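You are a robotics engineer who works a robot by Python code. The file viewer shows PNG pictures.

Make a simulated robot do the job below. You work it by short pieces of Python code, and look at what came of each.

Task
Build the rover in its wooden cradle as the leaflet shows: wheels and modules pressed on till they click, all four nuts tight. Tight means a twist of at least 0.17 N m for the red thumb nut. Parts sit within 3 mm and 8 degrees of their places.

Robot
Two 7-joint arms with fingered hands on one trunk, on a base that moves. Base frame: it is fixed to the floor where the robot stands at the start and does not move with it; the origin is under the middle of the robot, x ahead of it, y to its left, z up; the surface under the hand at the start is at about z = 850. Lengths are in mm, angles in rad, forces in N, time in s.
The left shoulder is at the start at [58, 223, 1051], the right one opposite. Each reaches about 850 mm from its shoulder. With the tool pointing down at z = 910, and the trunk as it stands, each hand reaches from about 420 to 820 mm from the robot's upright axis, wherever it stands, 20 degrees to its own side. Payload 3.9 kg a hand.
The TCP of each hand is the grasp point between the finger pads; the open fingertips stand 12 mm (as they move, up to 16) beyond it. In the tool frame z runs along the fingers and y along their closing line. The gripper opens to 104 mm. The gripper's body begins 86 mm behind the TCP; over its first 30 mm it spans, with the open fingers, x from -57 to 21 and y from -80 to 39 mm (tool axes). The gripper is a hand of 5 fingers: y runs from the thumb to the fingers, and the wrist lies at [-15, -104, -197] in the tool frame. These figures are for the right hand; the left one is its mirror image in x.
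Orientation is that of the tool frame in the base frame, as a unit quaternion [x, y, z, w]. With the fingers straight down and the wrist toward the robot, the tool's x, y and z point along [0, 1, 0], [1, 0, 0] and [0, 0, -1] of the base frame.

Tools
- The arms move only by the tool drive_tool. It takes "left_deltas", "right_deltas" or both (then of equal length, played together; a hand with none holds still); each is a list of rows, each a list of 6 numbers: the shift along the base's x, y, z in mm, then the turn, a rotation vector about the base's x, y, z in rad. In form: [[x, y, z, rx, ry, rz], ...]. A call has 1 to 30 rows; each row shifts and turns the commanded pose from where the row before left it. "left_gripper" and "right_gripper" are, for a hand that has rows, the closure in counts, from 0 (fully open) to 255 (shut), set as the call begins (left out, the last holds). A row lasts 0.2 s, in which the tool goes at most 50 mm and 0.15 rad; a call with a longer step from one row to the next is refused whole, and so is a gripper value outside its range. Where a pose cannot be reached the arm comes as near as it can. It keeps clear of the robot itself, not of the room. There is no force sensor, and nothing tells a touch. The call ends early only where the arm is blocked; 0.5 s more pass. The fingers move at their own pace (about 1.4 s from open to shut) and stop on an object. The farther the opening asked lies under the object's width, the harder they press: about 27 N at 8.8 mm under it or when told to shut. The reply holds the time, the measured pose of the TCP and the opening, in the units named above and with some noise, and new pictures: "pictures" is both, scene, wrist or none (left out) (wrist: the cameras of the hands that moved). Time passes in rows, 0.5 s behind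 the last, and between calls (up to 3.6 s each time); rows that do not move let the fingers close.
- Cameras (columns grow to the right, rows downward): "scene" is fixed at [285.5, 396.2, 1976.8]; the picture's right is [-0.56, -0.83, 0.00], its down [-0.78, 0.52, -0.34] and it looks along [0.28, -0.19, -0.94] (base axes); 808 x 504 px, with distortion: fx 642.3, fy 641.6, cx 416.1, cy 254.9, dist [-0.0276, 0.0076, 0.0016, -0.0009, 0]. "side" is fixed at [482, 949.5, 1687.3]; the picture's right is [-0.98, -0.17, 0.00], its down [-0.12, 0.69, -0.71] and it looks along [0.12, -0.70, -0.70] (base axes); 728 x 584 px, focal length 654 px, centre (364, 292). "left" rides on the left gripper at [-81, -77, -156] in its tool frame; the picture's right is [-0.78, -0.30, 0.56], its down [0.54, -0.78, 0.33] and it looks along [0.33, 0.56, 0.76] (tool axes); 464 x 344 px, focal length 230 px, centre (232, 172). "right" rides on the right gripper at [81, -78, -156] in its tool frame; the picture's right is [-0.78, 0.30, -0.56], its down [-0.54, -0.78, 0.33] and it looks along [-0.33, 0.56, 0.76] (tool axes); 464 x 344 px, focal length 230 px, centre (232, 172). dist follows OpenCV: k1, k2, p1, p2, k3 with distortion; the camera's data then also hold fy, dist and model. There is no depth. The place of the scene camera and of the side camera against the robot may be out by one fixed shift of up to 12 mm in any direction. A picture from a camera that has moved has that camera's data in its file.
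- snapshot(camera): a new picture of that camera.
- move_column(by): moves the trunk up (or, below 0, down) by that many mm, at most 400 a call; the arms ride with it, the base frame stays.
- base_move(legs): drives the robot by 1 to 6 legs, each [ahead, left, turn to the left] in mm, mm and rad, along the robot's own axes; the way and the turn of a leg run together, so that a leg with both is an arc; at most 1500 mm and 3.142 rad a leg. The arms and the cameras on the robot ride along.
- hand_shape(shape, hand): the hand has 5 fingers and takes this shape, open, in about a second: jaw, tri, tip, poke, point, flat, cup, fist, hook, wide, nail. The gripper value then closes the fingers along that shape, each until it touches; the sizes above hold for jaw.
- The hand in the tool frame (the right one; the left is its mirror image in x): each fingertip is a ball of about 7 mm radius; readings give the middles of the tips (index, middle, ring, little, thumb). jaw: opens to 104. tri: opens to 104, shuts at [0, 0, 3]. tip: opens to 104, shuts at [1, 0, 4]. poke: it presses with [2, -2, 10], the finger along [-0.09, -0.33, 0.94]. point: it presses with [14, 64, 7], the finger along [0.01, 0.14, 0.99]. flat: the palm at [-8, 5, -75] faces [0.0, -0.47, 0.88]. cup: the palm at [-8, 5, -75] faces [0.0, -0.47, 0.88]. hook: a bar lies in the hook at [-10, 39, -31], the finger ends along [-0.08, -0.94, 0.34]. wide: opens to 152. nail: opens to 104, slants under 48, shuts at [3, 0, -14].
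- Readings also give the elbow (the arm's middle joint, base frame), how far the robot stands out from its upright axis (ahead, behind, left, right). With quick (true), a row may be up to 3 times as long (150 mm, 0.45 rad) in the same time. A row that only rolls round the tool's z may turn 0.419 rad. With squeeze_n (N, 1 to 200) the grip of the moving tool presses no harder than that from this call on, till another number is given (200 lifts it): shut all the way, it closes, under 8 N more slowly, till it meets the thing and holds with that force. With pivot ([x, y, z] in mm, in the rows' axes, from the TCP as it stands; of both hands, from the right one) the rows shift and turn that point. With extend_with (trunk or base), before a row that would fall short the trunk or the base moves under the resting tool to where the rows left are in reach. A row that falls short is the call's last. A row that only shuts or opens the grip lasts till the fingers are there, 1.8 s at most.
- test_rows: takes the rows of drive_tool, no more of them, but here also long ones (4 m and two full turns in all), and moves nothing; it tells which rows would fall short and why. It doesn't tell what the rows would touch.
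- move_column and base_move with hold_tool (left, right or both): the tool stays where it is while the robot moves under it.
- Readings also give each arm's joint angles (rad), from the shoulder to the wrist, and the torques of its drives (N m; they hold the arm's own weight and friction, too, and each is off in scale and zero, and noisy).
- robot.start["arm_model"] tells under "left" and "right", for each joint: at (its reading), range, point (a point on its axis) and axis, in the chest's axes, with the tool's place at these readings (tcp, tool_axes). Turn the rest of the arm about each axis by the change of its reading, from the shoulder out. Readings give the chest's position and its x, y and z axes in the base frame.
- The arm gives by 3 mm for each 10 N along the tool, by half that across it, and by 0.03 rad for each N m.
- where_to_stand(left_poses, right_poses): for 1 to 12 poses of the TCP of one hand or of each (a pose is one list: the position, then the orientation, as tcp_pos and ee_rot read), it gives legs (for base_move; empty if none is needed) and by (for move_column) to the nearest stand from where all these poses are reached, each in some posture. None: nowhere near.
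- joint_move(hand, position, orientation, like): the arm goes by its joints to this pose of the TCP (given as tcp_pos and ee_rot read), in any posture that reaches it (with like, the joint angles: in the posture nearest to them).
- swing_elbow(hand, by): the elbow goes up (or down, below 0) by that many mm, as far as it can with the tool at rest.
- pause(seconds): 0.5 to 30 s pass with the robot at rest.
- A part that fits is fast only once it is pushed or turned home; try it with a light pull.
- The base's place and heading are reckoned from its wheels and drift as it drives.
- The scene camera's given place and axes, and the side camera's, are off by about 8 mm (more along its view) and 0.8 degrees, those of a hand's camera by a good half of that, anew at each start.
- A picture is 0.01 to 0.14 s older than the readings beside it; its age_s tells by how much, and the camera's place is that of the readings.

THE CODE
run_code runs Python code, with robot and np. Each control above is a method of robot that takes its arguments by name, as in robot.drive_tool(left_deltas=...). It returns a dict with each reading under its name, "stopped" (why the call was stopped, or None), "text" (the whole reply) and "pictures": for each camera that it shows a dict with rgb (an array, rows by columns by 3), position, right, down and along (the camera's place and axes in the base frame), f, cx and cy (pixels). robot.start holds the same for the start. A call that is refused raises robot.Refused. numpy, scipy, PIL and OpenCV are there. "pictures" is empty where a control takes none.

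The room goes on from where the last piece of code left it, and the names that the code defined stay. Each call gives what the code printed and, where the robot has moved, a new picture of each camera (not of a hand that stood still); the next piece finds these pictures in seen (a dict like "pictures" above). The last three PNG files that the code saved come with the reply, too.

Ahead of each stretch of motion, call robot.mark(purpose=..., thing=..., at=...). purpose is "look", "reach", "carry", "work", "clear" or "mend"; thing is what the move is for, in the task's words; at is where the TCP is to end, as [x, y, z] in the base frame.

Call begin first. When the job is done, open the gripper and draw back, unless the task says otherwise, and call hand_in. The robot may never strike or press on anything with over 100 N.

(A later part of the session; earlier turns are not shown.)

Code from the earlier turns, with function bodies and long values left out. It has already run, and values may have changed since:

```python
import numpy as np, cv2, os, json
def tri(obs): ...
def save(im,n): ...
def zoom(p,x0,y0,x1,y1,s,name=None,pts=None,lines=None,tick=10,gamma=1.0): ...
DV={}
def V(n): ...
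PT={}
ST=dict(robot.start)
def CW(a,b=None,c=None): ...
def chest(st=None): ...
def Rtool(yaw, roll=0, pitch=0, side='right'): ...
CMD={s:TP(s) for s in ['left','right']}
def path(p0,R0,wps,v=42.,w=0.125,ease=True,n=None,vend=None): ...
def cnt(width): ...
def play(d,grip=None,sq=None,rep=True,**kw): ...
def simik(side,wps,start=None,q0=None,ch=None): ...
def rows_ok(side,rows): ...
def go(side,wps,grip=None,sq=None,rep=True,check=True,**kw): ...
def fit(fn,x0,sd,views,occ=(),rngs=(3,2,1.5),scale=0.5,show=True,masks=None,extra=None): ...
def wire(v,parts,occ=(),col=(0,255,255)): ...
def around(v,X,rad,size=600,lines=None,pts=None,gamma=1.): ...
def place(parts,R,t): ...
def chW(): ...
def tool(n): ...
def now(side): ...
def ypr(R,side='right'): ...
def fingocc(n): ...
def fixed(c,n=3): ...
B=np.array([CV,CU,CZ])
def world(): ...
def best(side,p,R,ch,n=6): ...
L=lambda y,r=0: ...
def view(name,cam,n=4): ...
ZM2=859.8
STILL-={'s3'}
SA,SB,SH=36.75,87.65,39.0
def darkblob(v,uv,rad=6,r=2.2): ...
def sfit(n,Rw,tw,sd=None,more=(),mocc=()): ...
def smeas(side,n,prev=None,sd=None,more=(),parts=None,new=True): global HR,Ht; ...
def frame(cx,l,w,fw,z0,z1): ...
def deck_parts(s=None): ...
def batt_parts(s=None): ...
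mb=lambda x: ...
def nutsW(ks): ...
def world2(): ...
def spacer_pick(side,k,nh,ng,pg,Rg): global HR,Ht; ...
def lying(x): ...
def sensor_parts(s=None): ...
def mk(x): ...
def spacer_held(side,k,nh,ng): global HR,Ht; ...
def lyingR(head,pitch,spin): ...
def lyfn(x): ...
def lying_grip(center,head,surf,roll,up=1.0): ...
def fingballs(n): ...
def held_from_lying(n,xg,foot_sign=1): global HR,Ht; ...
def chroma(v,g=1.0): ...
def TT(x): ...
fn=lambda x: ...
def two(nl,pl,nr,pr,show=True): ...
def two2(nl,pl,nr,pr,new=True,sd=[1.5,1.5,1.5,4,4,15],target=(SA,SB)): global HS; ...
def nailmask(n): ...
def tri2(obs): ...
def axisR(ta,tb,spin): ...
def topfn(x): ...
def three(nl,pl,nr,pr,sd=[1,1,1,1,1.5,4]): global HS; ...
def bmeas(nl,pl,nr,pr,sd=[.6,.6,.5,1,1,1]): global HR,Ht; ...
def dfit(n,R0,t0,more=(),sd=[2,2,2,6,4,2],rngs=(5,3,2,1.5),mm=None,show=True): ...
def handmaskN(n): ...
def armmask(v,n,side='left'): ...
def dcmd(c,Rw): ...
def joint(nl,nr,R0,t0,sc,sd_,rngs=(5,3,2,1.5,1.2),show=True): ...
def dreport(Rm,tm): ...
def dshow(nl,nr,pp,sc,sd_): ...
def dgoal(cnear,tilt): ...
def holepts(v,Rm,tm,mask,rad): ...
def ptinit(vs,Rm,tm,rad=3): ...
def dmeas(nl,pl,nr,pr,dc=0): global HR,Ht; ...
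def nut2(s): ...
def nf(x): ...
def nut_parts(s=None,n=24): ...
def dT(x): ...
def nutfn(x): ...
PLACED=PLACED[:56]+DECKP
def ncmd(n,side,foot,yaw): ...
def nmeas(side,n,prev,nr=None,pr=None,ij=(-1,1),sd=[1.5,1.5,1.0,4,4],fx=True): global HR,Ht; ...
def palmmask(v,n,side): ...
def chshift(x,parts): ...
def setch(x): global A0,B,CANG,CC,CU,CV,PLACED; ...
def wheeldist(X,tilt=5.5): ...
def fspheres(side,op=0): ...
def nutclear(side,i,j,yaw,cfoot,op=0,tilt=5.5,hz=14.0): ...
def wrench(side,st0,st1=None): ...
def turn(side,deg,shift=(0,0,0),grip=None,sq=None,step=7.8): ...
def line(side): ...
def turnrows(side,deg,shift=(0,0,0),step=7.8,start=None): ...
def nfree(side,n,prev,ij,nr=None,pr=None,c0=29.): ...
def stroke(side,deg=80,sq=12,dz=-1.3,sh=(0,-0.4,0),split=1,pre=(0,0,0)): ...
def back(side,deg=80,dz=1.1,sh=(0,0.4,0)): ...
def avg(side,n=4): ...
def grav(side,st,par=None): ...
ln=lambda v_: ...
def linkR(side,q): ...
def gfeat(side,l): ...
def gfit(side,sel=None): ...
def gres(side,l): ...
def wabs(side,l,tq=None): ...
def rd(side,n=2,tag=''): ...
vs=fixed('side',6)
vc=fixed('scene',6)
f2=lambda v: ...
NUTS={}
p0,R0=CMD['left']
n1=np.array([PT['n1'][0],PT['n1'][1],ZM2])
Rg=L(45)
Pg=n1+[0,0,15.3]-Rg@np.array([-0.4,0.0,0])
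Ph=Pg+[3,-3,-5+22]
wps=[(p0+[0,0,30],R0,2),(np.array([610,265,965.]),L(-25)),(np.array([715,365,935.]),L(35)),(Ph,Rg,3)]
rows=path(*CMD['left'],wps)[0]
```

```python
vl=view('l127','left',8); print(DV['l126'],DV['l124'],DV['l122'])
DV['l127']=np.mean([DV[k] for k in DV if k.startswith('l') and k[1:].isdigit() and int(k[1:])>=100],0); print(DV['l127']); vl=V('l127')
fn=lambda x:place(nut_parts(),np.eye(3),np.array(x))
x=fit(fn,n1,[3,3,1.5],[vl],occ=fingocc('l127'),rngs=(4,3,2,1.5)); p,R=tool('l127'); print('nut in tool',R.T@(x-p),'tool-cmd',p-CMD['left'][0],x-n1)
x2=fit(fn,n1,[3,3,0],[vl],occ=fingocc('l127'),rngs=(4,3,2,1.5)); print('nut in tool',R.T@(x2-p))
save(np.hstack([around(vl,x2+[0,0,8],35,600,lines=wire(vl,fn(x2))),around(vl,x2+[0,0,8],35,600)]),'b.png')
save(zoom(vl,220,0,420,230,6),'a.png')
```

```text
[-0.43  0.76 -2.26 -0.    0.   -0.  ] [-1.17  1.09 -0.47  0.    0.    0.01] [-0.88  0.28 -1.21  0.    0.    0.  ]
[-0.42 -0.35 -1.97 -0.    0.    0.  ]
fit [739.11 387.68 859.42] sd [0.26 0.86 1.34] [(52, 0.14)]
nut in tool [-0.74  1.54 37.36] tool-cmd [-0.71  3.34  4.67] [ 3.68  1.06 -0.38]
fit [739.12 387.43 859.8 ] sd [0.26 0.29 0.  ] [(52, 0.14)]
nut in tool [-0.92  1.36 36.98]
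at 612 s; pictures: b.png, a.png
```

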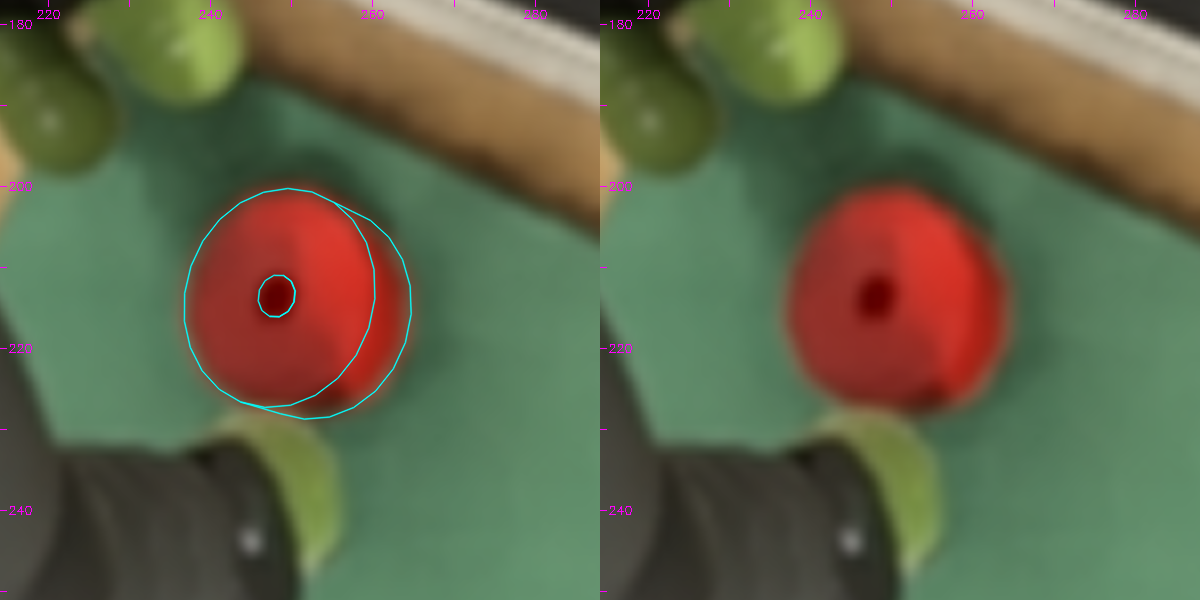

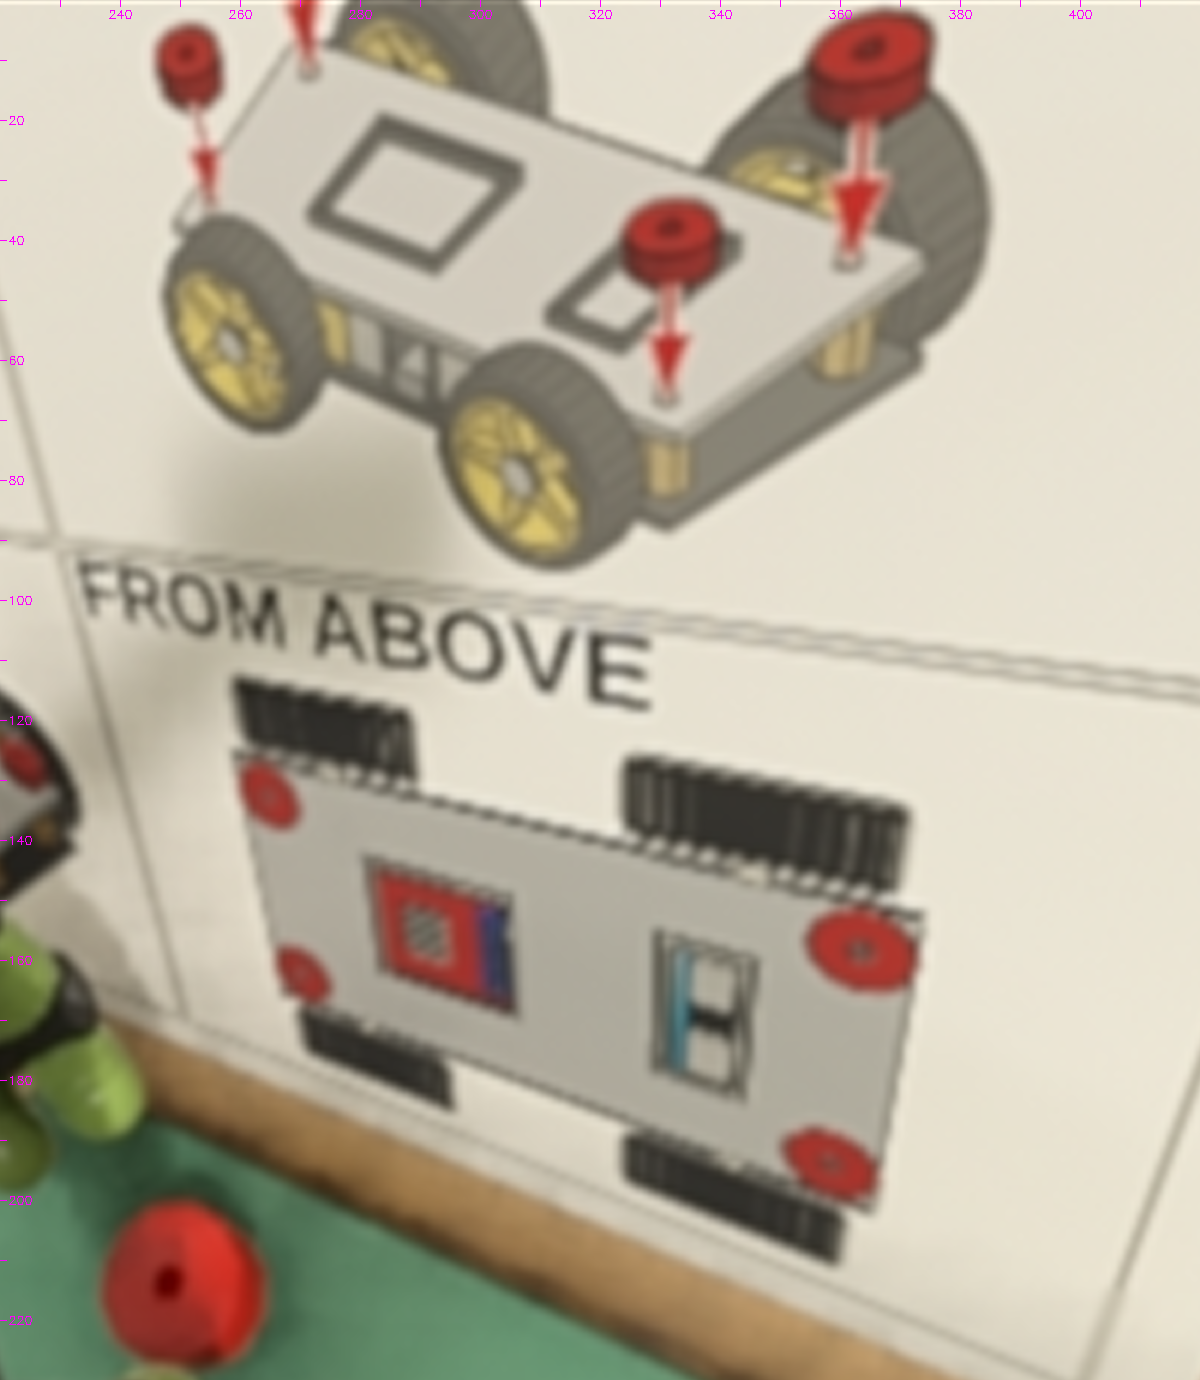

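```python
p,R=CMD['left']; d=R@np.array([-0.4,1.0,0]); d[2]=-22.0
go('left',[(p+d,R,3)])
vl=view('l128','left',6); DV['l128']=DV['l127'].copy(); vl=V('l128')
x3=fit(fn,x2,[1.5,1.5,1.0],[vl],occ=fingocc('l128'),rngs=(3,2,1.5)); p,R=tool('l128'); print('nut in tool',R.T@(x3-p),x3, wabs('left',ST))
save(np.hstack([around(vl,x3+[0,0,8],35,600,lines=wire(vl,fn(x3))),around(vl,x3+[0,0,8],35,600)]),'b.png')
```

```text
left t=613.5 at [738.7  384.69 874.41] err [-0.44  0.36  4.31] rot err [ 0.06 -0.15 -0.21] read-cam [-1.6   1.81 -0.91] w 33.3 stop None
fit [738.25 387.95 859.72] sd [0.4 0.7 0.9] [(37, 0.26)]
nut in tool [ 0.83  1.31 16.35] [738.25 387.95 859.72] [ 0.35  0.61 -0.75 -0.    0.   -0.12]
at 614 s; pictures: scene, left, side, b.png
```

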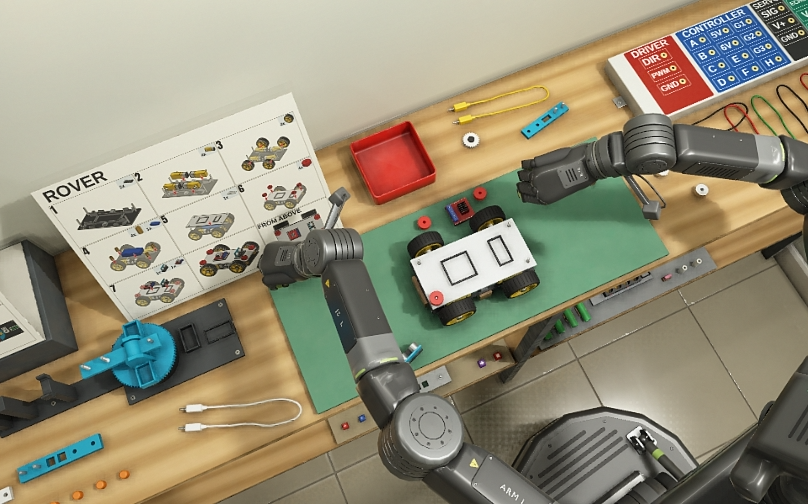

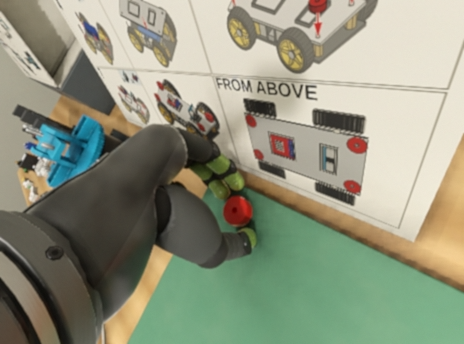

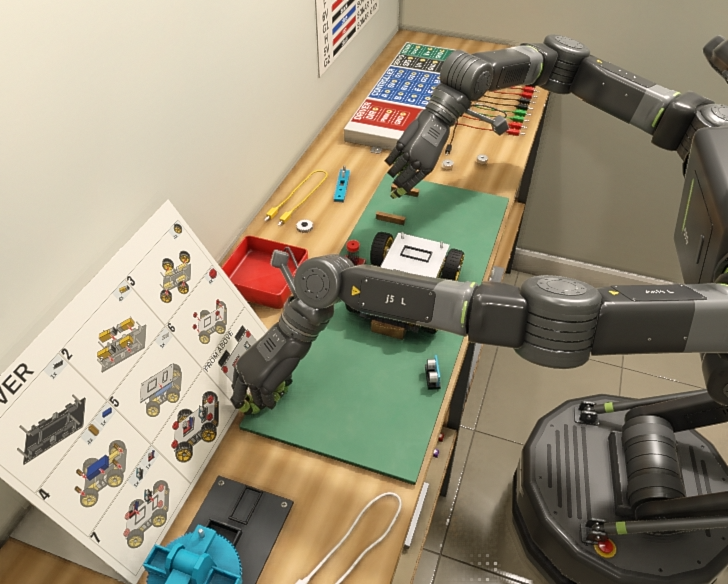

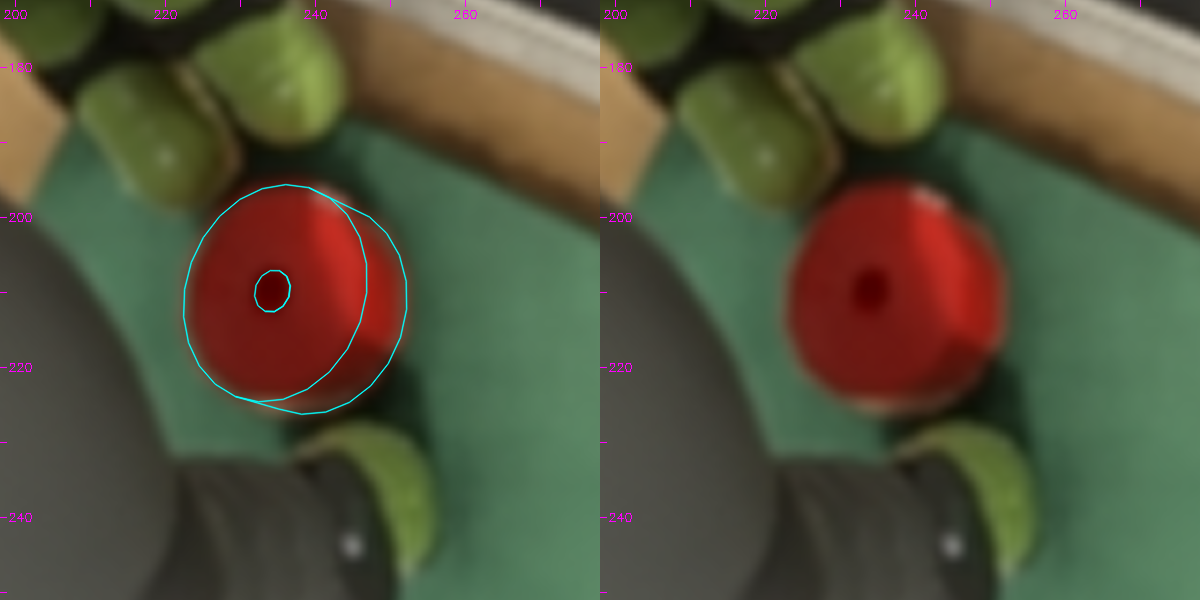

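```python
p,R=CMD['left']; d=R@np.array([0.8,0.3,0]); d[2]=-1.7
play({'left':np.array([np.r_[d,0,0,0],np.zeros(6),np.zeros(6),np.zeros(6)])},{'left':255},12,rep=False); line('left')
STILL.discard('n1')
vl=view('l129','left',6); DV['l129']=DV['l127'].copy(); vl=V('l129')
x4=fit(fn,x3,[1.5,1.5,0.8],[vl],occ=fingocc('l129'),rngs=(3,2,1.5)); p,R=tool('l129'); print('nut in tool',R.T@(x4-p),x4)
save(np.hstack([around(vl,x4+[0,0,8],35,600,lines=wire(vl,fn(x4))),around(vl,x4+[0,0,8],35,600)]),'b.png')
Ht=R.T@(x4-p); HR=R.T@np.eye(3)
P1,R1=ncmd(None,'left',CW(SA,SB,47),96); P1=P1-np.array([-1,2,4.5])
p0,R0=CMD['left']
wps=[(p0+[-3,0,25],R0,3),(np.array([670,280,965.]),L(62)),(P1+[3,6,14],L(92)),(P1,R1,3)]
simik('left',wps); rows=path(*CMD['left'],wps)[0]; print(len(rows),rows_ok('left',rows))
```

```text
45 tq [20.65, -0.59, 3.37, -2.64, -0.71, 0.31, 0.02] w 17.9 tips [ -8.5  15.8   3.7   8.1  17.1   4.2  -0.1 -14.9   3. ] err [-0.82 -1.31  4.24] None
fit [738.72 388.51 859.8 ] sd [0.67 0.71 0.76] [(18, 0.4)]
nut in tool [ 0.76  3.24 14.5 ] [738.72 388.51 859.8 ]
[736. 385. 893.] q [ 1.94  0.4  -2.02  0.67  1.4  -1.17  1.13] err 0.0 0.000 elbow [ 352.  365. 1105.] wrist [ 651.  322. 1091.]
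[670. 280. 965.] q [ 2.14  0.33 -2.04  0.99  1.43 -1.58  1.66] err 0.0 0.000 elbow [ 342.  341. 1167.] wrist [ 608.  195. 1162.]
[617. 199. 955.] q [ 2.11  0.1  -2.05  0.87  1.63 -1.91  2.19] err 0.0 0.000 elbow [ 356.  266. 1162.] wrist [ 606.   94. 1152.]
[614. 193. 941.] q [ 2.09  0.07 -2.06  0.84  1.65 -1.92  2.27] err 0.0 0.000 elbow [ 360.  259. 1154.] wrist [ 609.   88. 1138.]
16 every row is in reach
at 615 s; pictures: scene, left, side, b.png
```

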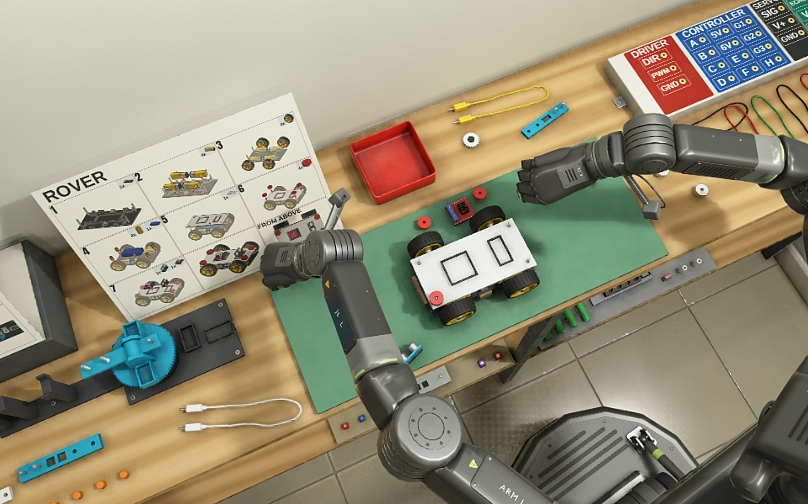

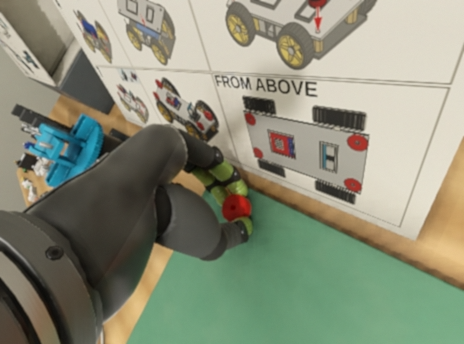

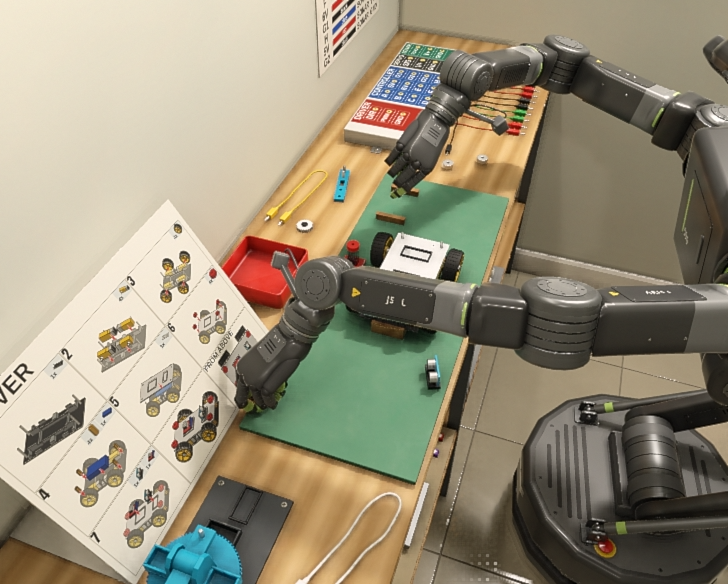

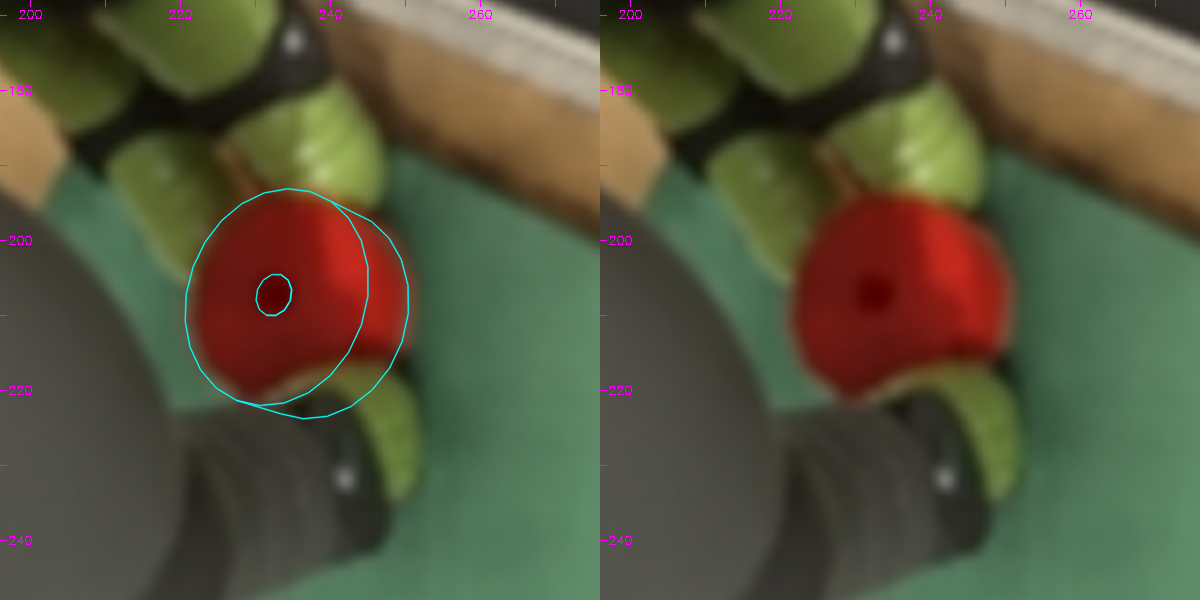

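```python
P1,R1=ncmd(None,'left',CW(SA,SB,47),94); P1=P1-np.array([-1,2,4.5])
wps=[(p0+[-3,0,25],R0,3),(np.array([670,280,965.]),L(62)),(P1+[3,6,14],L(90)),(P1,R1,3)]
robot.mark(purpose='carry',thing='red thumb nut',at=[float(v) for v in P1+[0,0,-18]])
go('left',wps)
PLACED_N=lambda:[p for k in NUTS for p in NUTS[k]]
_world0=world
def world(): return chW()+PLACED+PLACED_N()
Rm,tm=nmeas('left','l130','l127','r121','r120',ij=(1,1),sd=[2,2,1.5,4,4])
```

```text
left t=619.3 at [612.92 194.94 944.7 ] err [-1.14  1.8   3.55] rot err [ 0.1   0.16 -0.1 ] read-cam [-1.82  0.86  2.  ] w 16.0 stop None
camfit l130 763 med 0.26 tool shift [-1.8  -0.16  1.66]
camfit r121 1503 med 0.27 tool shift [ 0.75 -0.06  1.16]
fit [ 0.7  -0.21  0.99 -0.1  -0.09] sd [0.46 0.45 0.54 3.05 2.92] [(27, 0.15), (27, 0.52)]
foot [-1.94  1.56 48.71] tilt [0.35 0.11] tool-cmd [-3.86  3.6   5.2 ] in hand [ 0.13  2.84 13.5 ] w 16.0
at 619 s; pictures: scene, left, side, b.png
```

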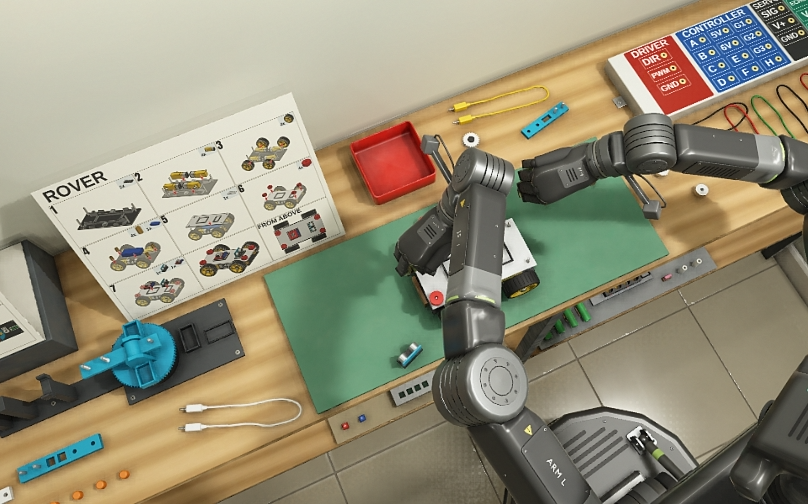

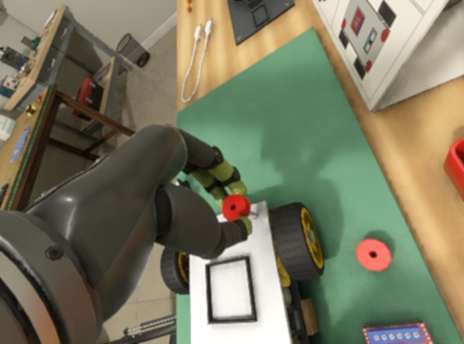

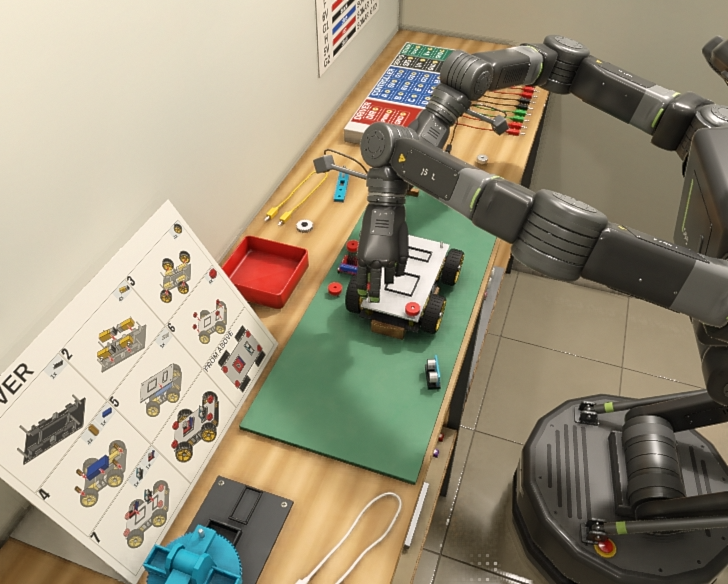

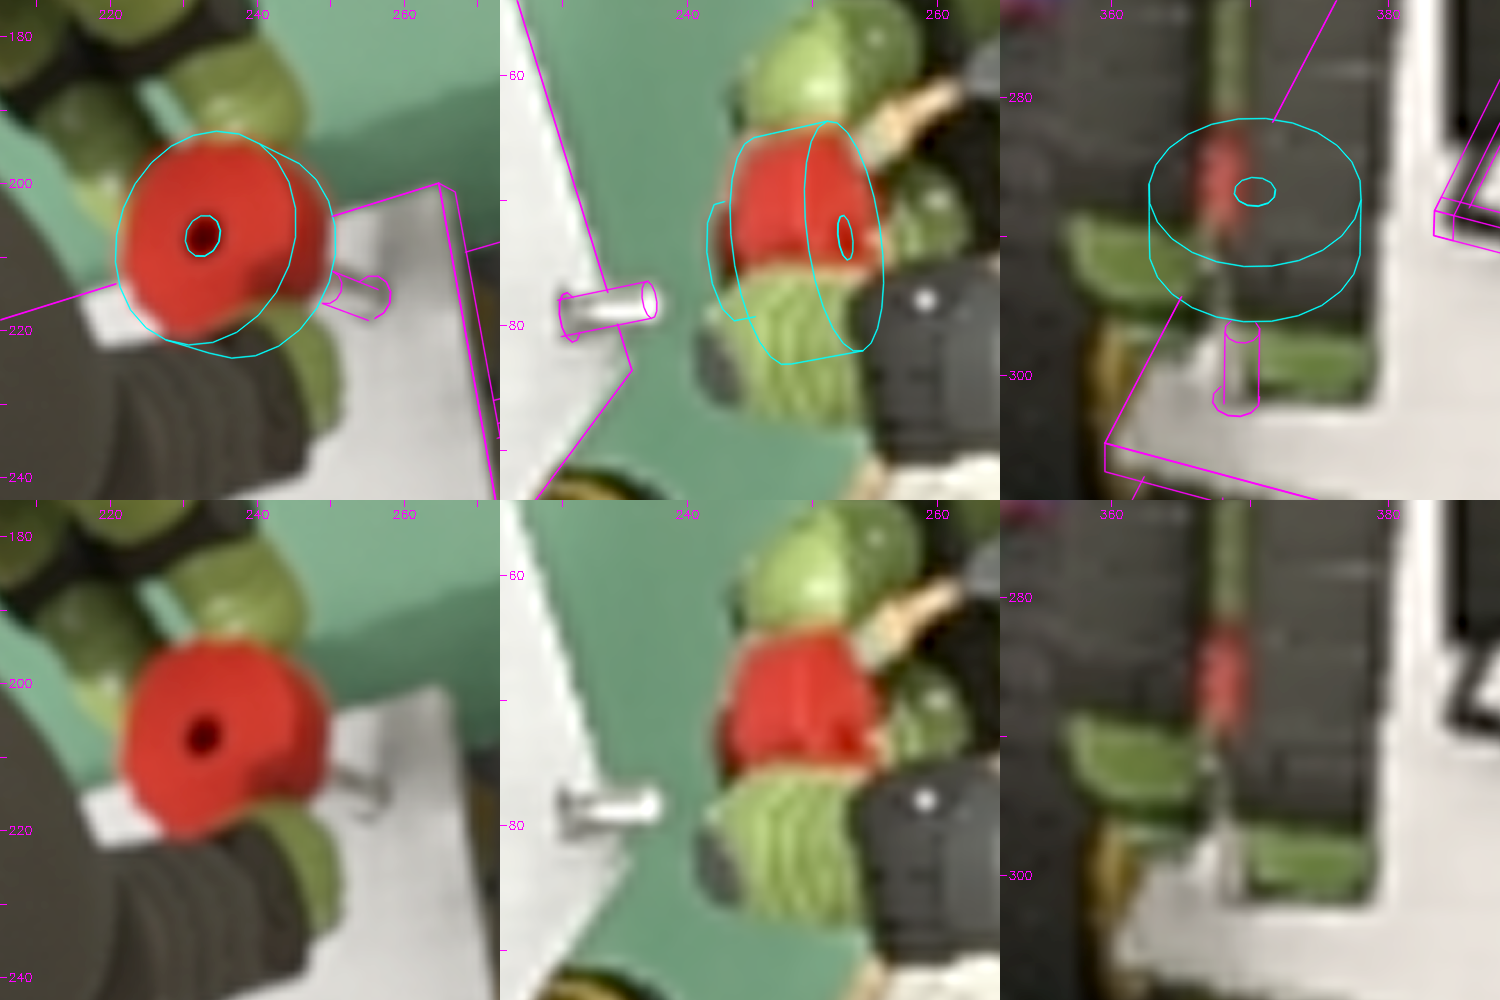

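```python
p,R=CMD['left']; go('left',[(p+np.array([1.9,-1.6,-7.0])@B,R,2)])
Rm,tm=nmeas('left','l131','l130','r122','r121',ij=(1,1),sd=[1,1,1,2,2])
```

```text
left t=620.3 at [614.22 193.03 936.09] err [-1.45  1.78  1.93] rot err [ 0.1   0.01 -0.02] read-cam [-1.52  1.37  1.01] w 16.1 stop None
camfit l131 743 med 0.24 tool shift [-0.84 -0.    1.94]
camfit r122 1498 med 0.3 tool shift [ 0.76 -0.05  1.13]
fit [-0.16 -0.34  0.    0.17 -0.3 ] sd [0.35 0.37 0.42 1.79 1.76] [(30, 0.16), (31, 0.27)]
foot [ 0.49 -0.1  40.38] tilt [ 0.03 -0.04] tool-cmd [-3.23  3.85  3.87] in hand [ 0.31  2.57 13.5 ] w 16.1
at 620 s; pictures: scene, left, side, b.png
```

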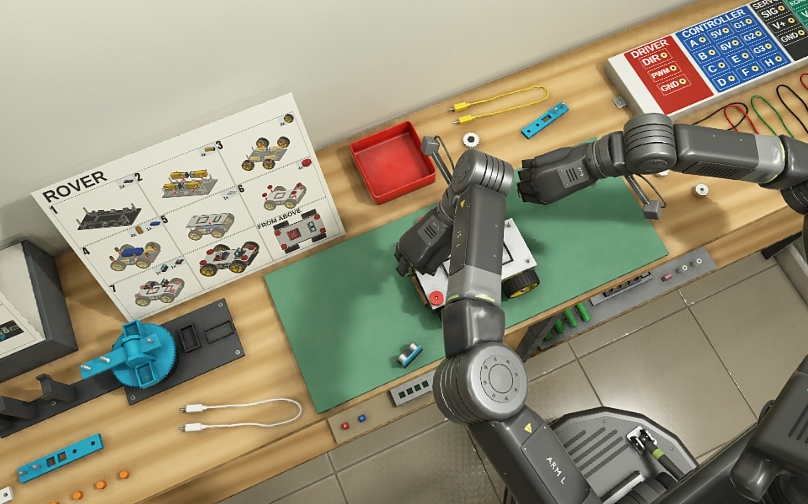

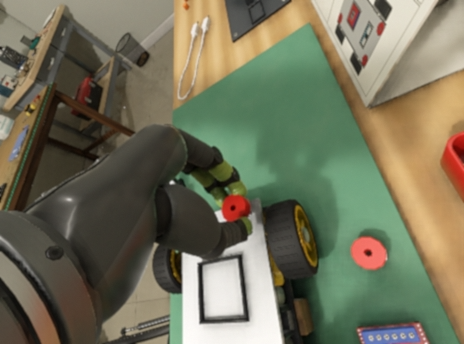

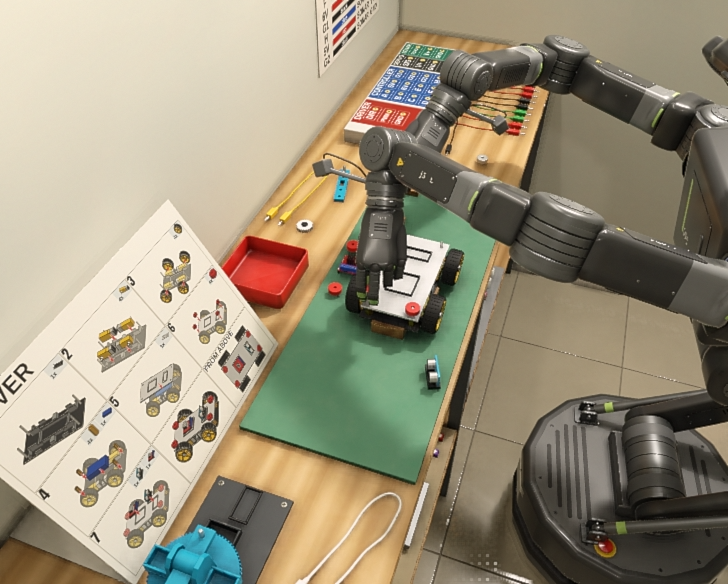

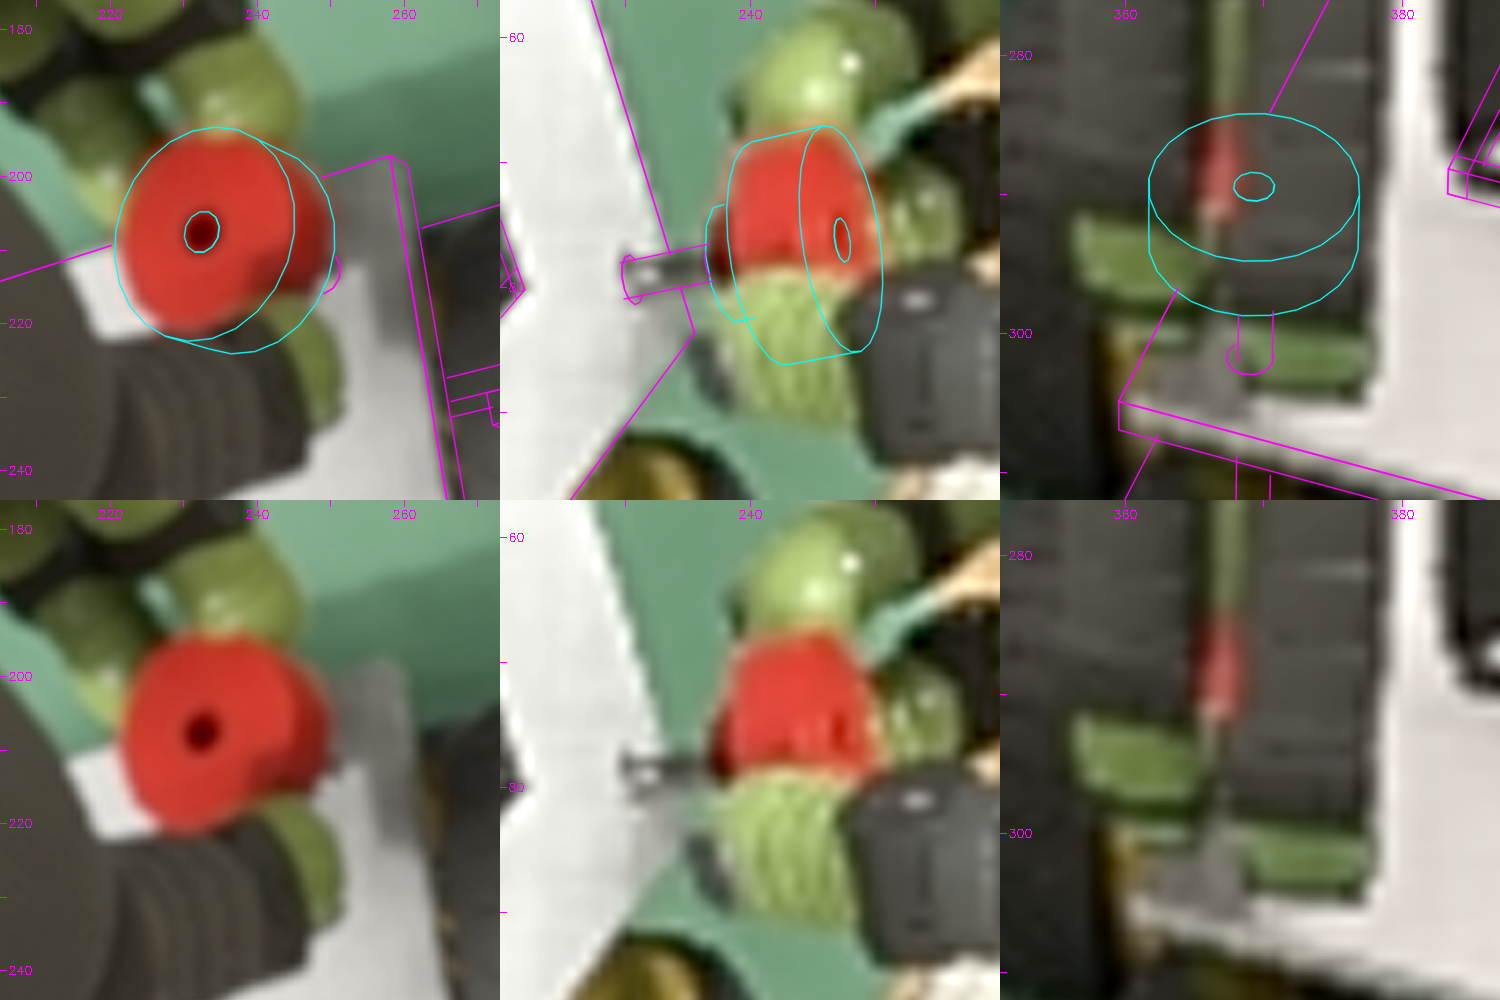

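```python
print(wabs('left',ST))
p,R=CMD['left']; go('left',[(p+np.array([-0.4,0.1,-4.5])@B,R,3)]); w=wabs('left',ST); print(w)
if w[2]>-4:
    p,R=CMD['left']; go('left',[(p+np.array([0,0,-6.0])@B,R,3)]); print(wabs('left',ST))
Rm,tm=nmeas('left','l132','l131','r123','r122',ij=(1,1),sd=[1,1,1.5,2,2])
```

```text
[ 0.31 -0.03 -0.69  0.   -0.    0.07]
left t=621.4 at [615.11 193.86 933.15] err [-0.17  2.45  3.5 ] rot err [ 0.1   0.05 -0.1 ] read-cam [-1.91 -0.06  0.55] w 16.1 stop None
[ 0.39 -0.01 -1.05  0.   -0.    0.07]
left t=622.5 at [614.38 192.81 927.17] err [-0.91  1.4   3.51] rot err [0.07 0.09 0.01] read-cam [-1.18  1.99  0.43] w 16.1 stop None
[-0.33  0.14 -0.29  0.    0.   -0.03]
camfit l132 677 med 0.23 tool shift [-0.58  0.75  1.92]
camfit r123 1476 med 0.31 tool shift [ 0.85 -0.07  1.07]
fit [-0.12 -0.15  0.23 -0.08 -0.98] sd [0.38 0.4  0.48 1.78 1.7 ] [(25, 0.14), (28, 0.25)]
foot [ 0.84  0.33 31.67] tilt [-0.88  0.06] tool-cmd [-2.52  4.35  5.43] in hand [ 0.3   2.39 13.27] w 16.1
at 622 s; pictures: scene, left, side, b.png
```

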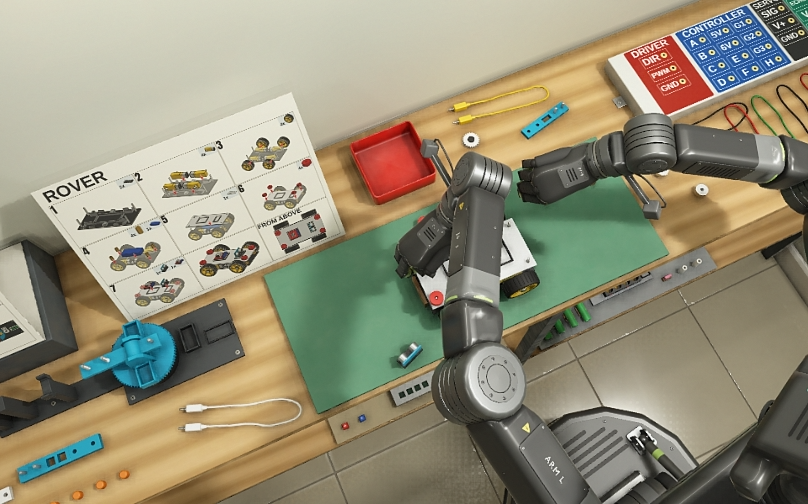

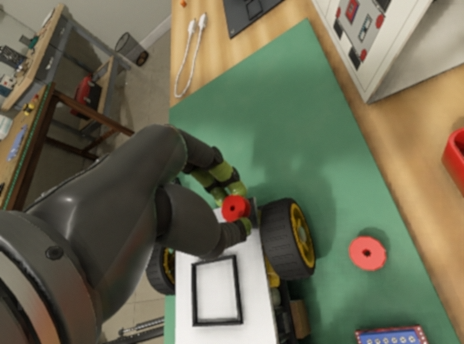

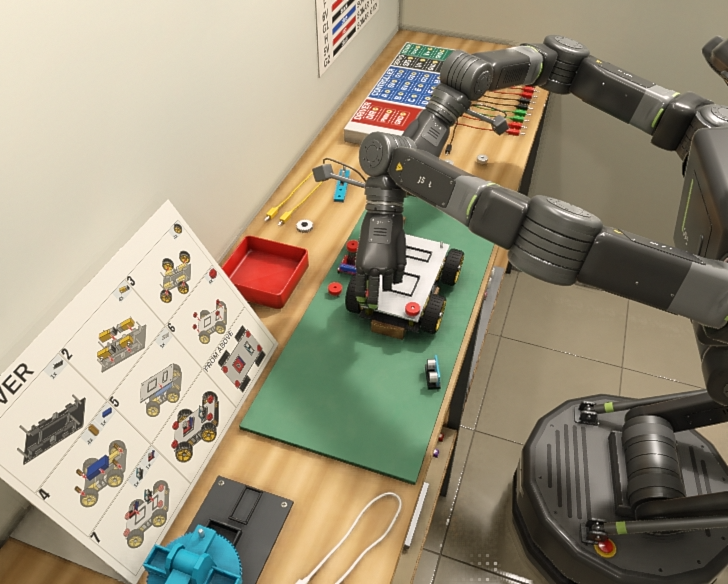

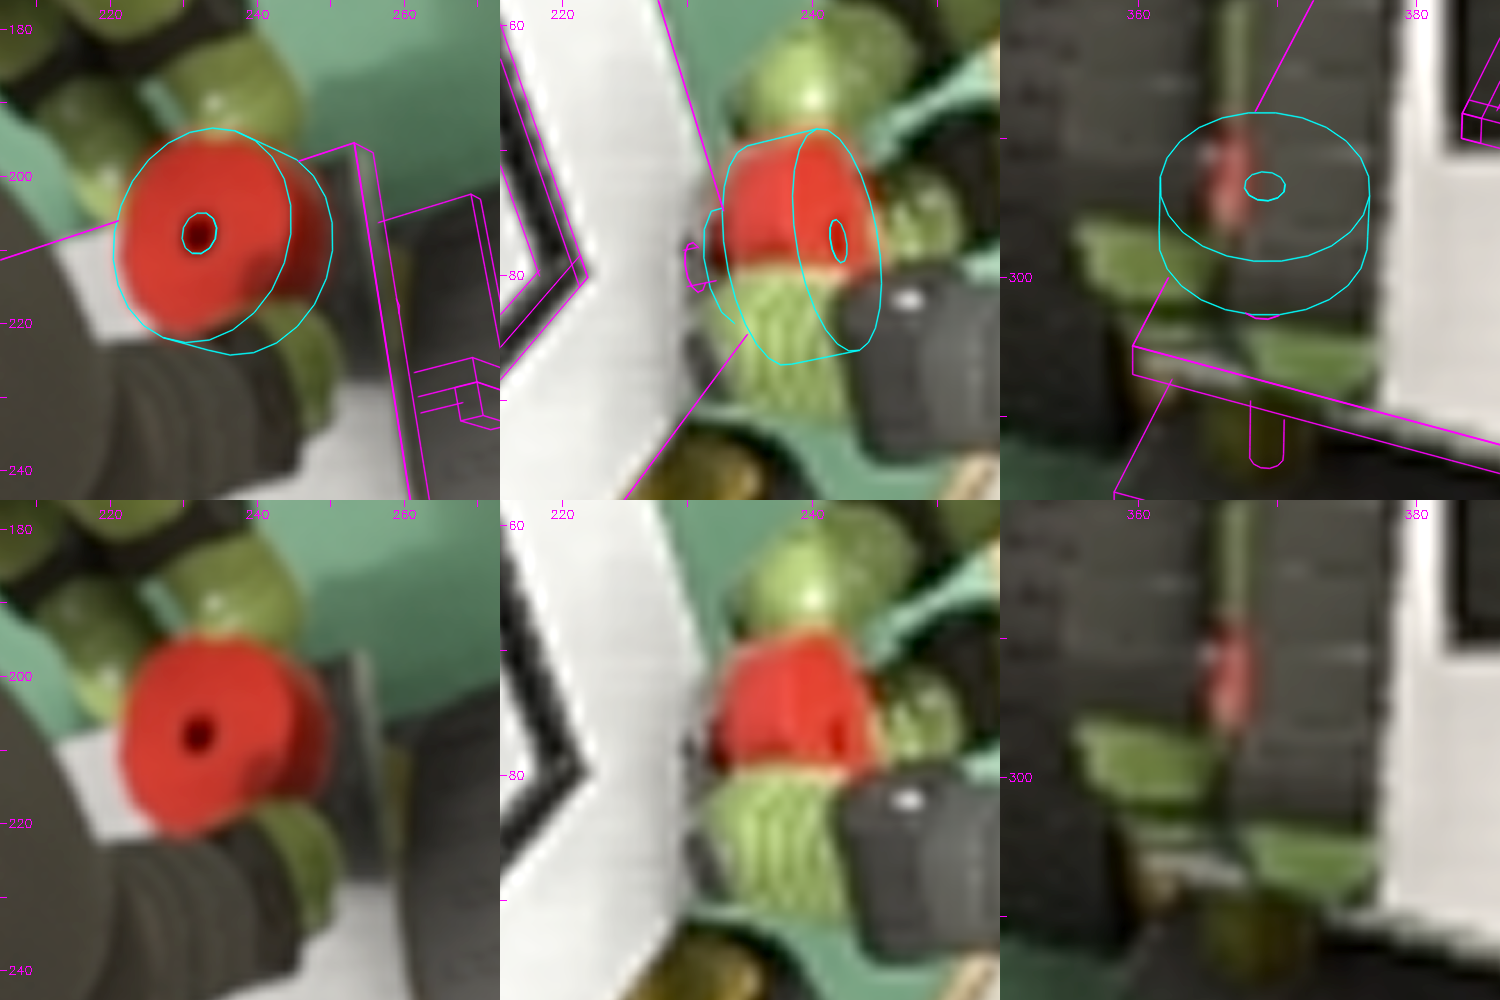

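```python
p,R=CMD['left']; go('left',[(p+np.array([-0.4,-0.1,-3.2])@B,R,2)]); print(wabs('left',ST))
Ht=np.array([0.1,2.1,13.3])
robot.mark(purpose='work',thing='red thumb nut',at=[float(v) for v in CMD['left'][0]])
def ln2(side):
    w=wabs(side,ST); print(ST['time_s'],round(ypr(CMD[side][1],side)[0]),'F',(B@w[:3]).round(1),'tz %.2f'%w[5],'w',ST[side+'_width'],'tips',np.array(ST[side+'_fingertips'])[[0,1,4],:2].ravel(),'err',(B@(now(side)[0]-CMD[side][0])).round(1),ST['stopped'] or ''); return w
turn('left',-33,shift=(0,0,-0.3)); ln2('left')
turn('left',-33,shift=(0,0,-0.3)); ln2('left')
Rm,tm=nmeas('left','l133','l132','r124','r123',ij=(1,1),sd=[1,1,1.5,2,2]); Ht=np.array([0.1,2.1,13.3])
```

```text
left t=623.2 at [614.79 193.28 924.93] err [-0.08  1.9   4.47] rot err [ 0.03 -0.1   0.01] read-cam [-0.89  1.62  1.47] w 16.1 stop None
[-2.97 -0.26 -2.78  0.    0.   -0.04]
624.6 61 F [-1.2 -1.9 -3.6] tz 0.01 w 16.0 tips [ -7.8  14.5  10.   16.2   0.4 -15.7] err [-0.7  1.7  4.3] 
625.9 28 F [-2.9 -1.6 -4.7] tz -0.07 w 16.1 tips [ -8.3  15.3  10.   16.2   0.4 -15.7] err [-0.8  2.5  4.7] 
camfit l133 1136 med 0.15 tool shift [-1.88  0.25  2.04]
camfit r124 1464 med 0.26 tool shift [0.45 0.29 0.09]
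fit [ 0.58  0.01 -0.05  1.1   0.42] sd [0.4  0.57 0.63 1.79 1.89] [(25, 0.29), (33, 0.3), (4, 1.01)]
foot [ 0.49  0.64 29.06] tilt [-0.32  0.49] tool-cmd [-3.38  4.86  6.72] in hand [-0.06  2.62 13.36] w 16.1
at 626 s; pictures: scene, left, side, b.png
```

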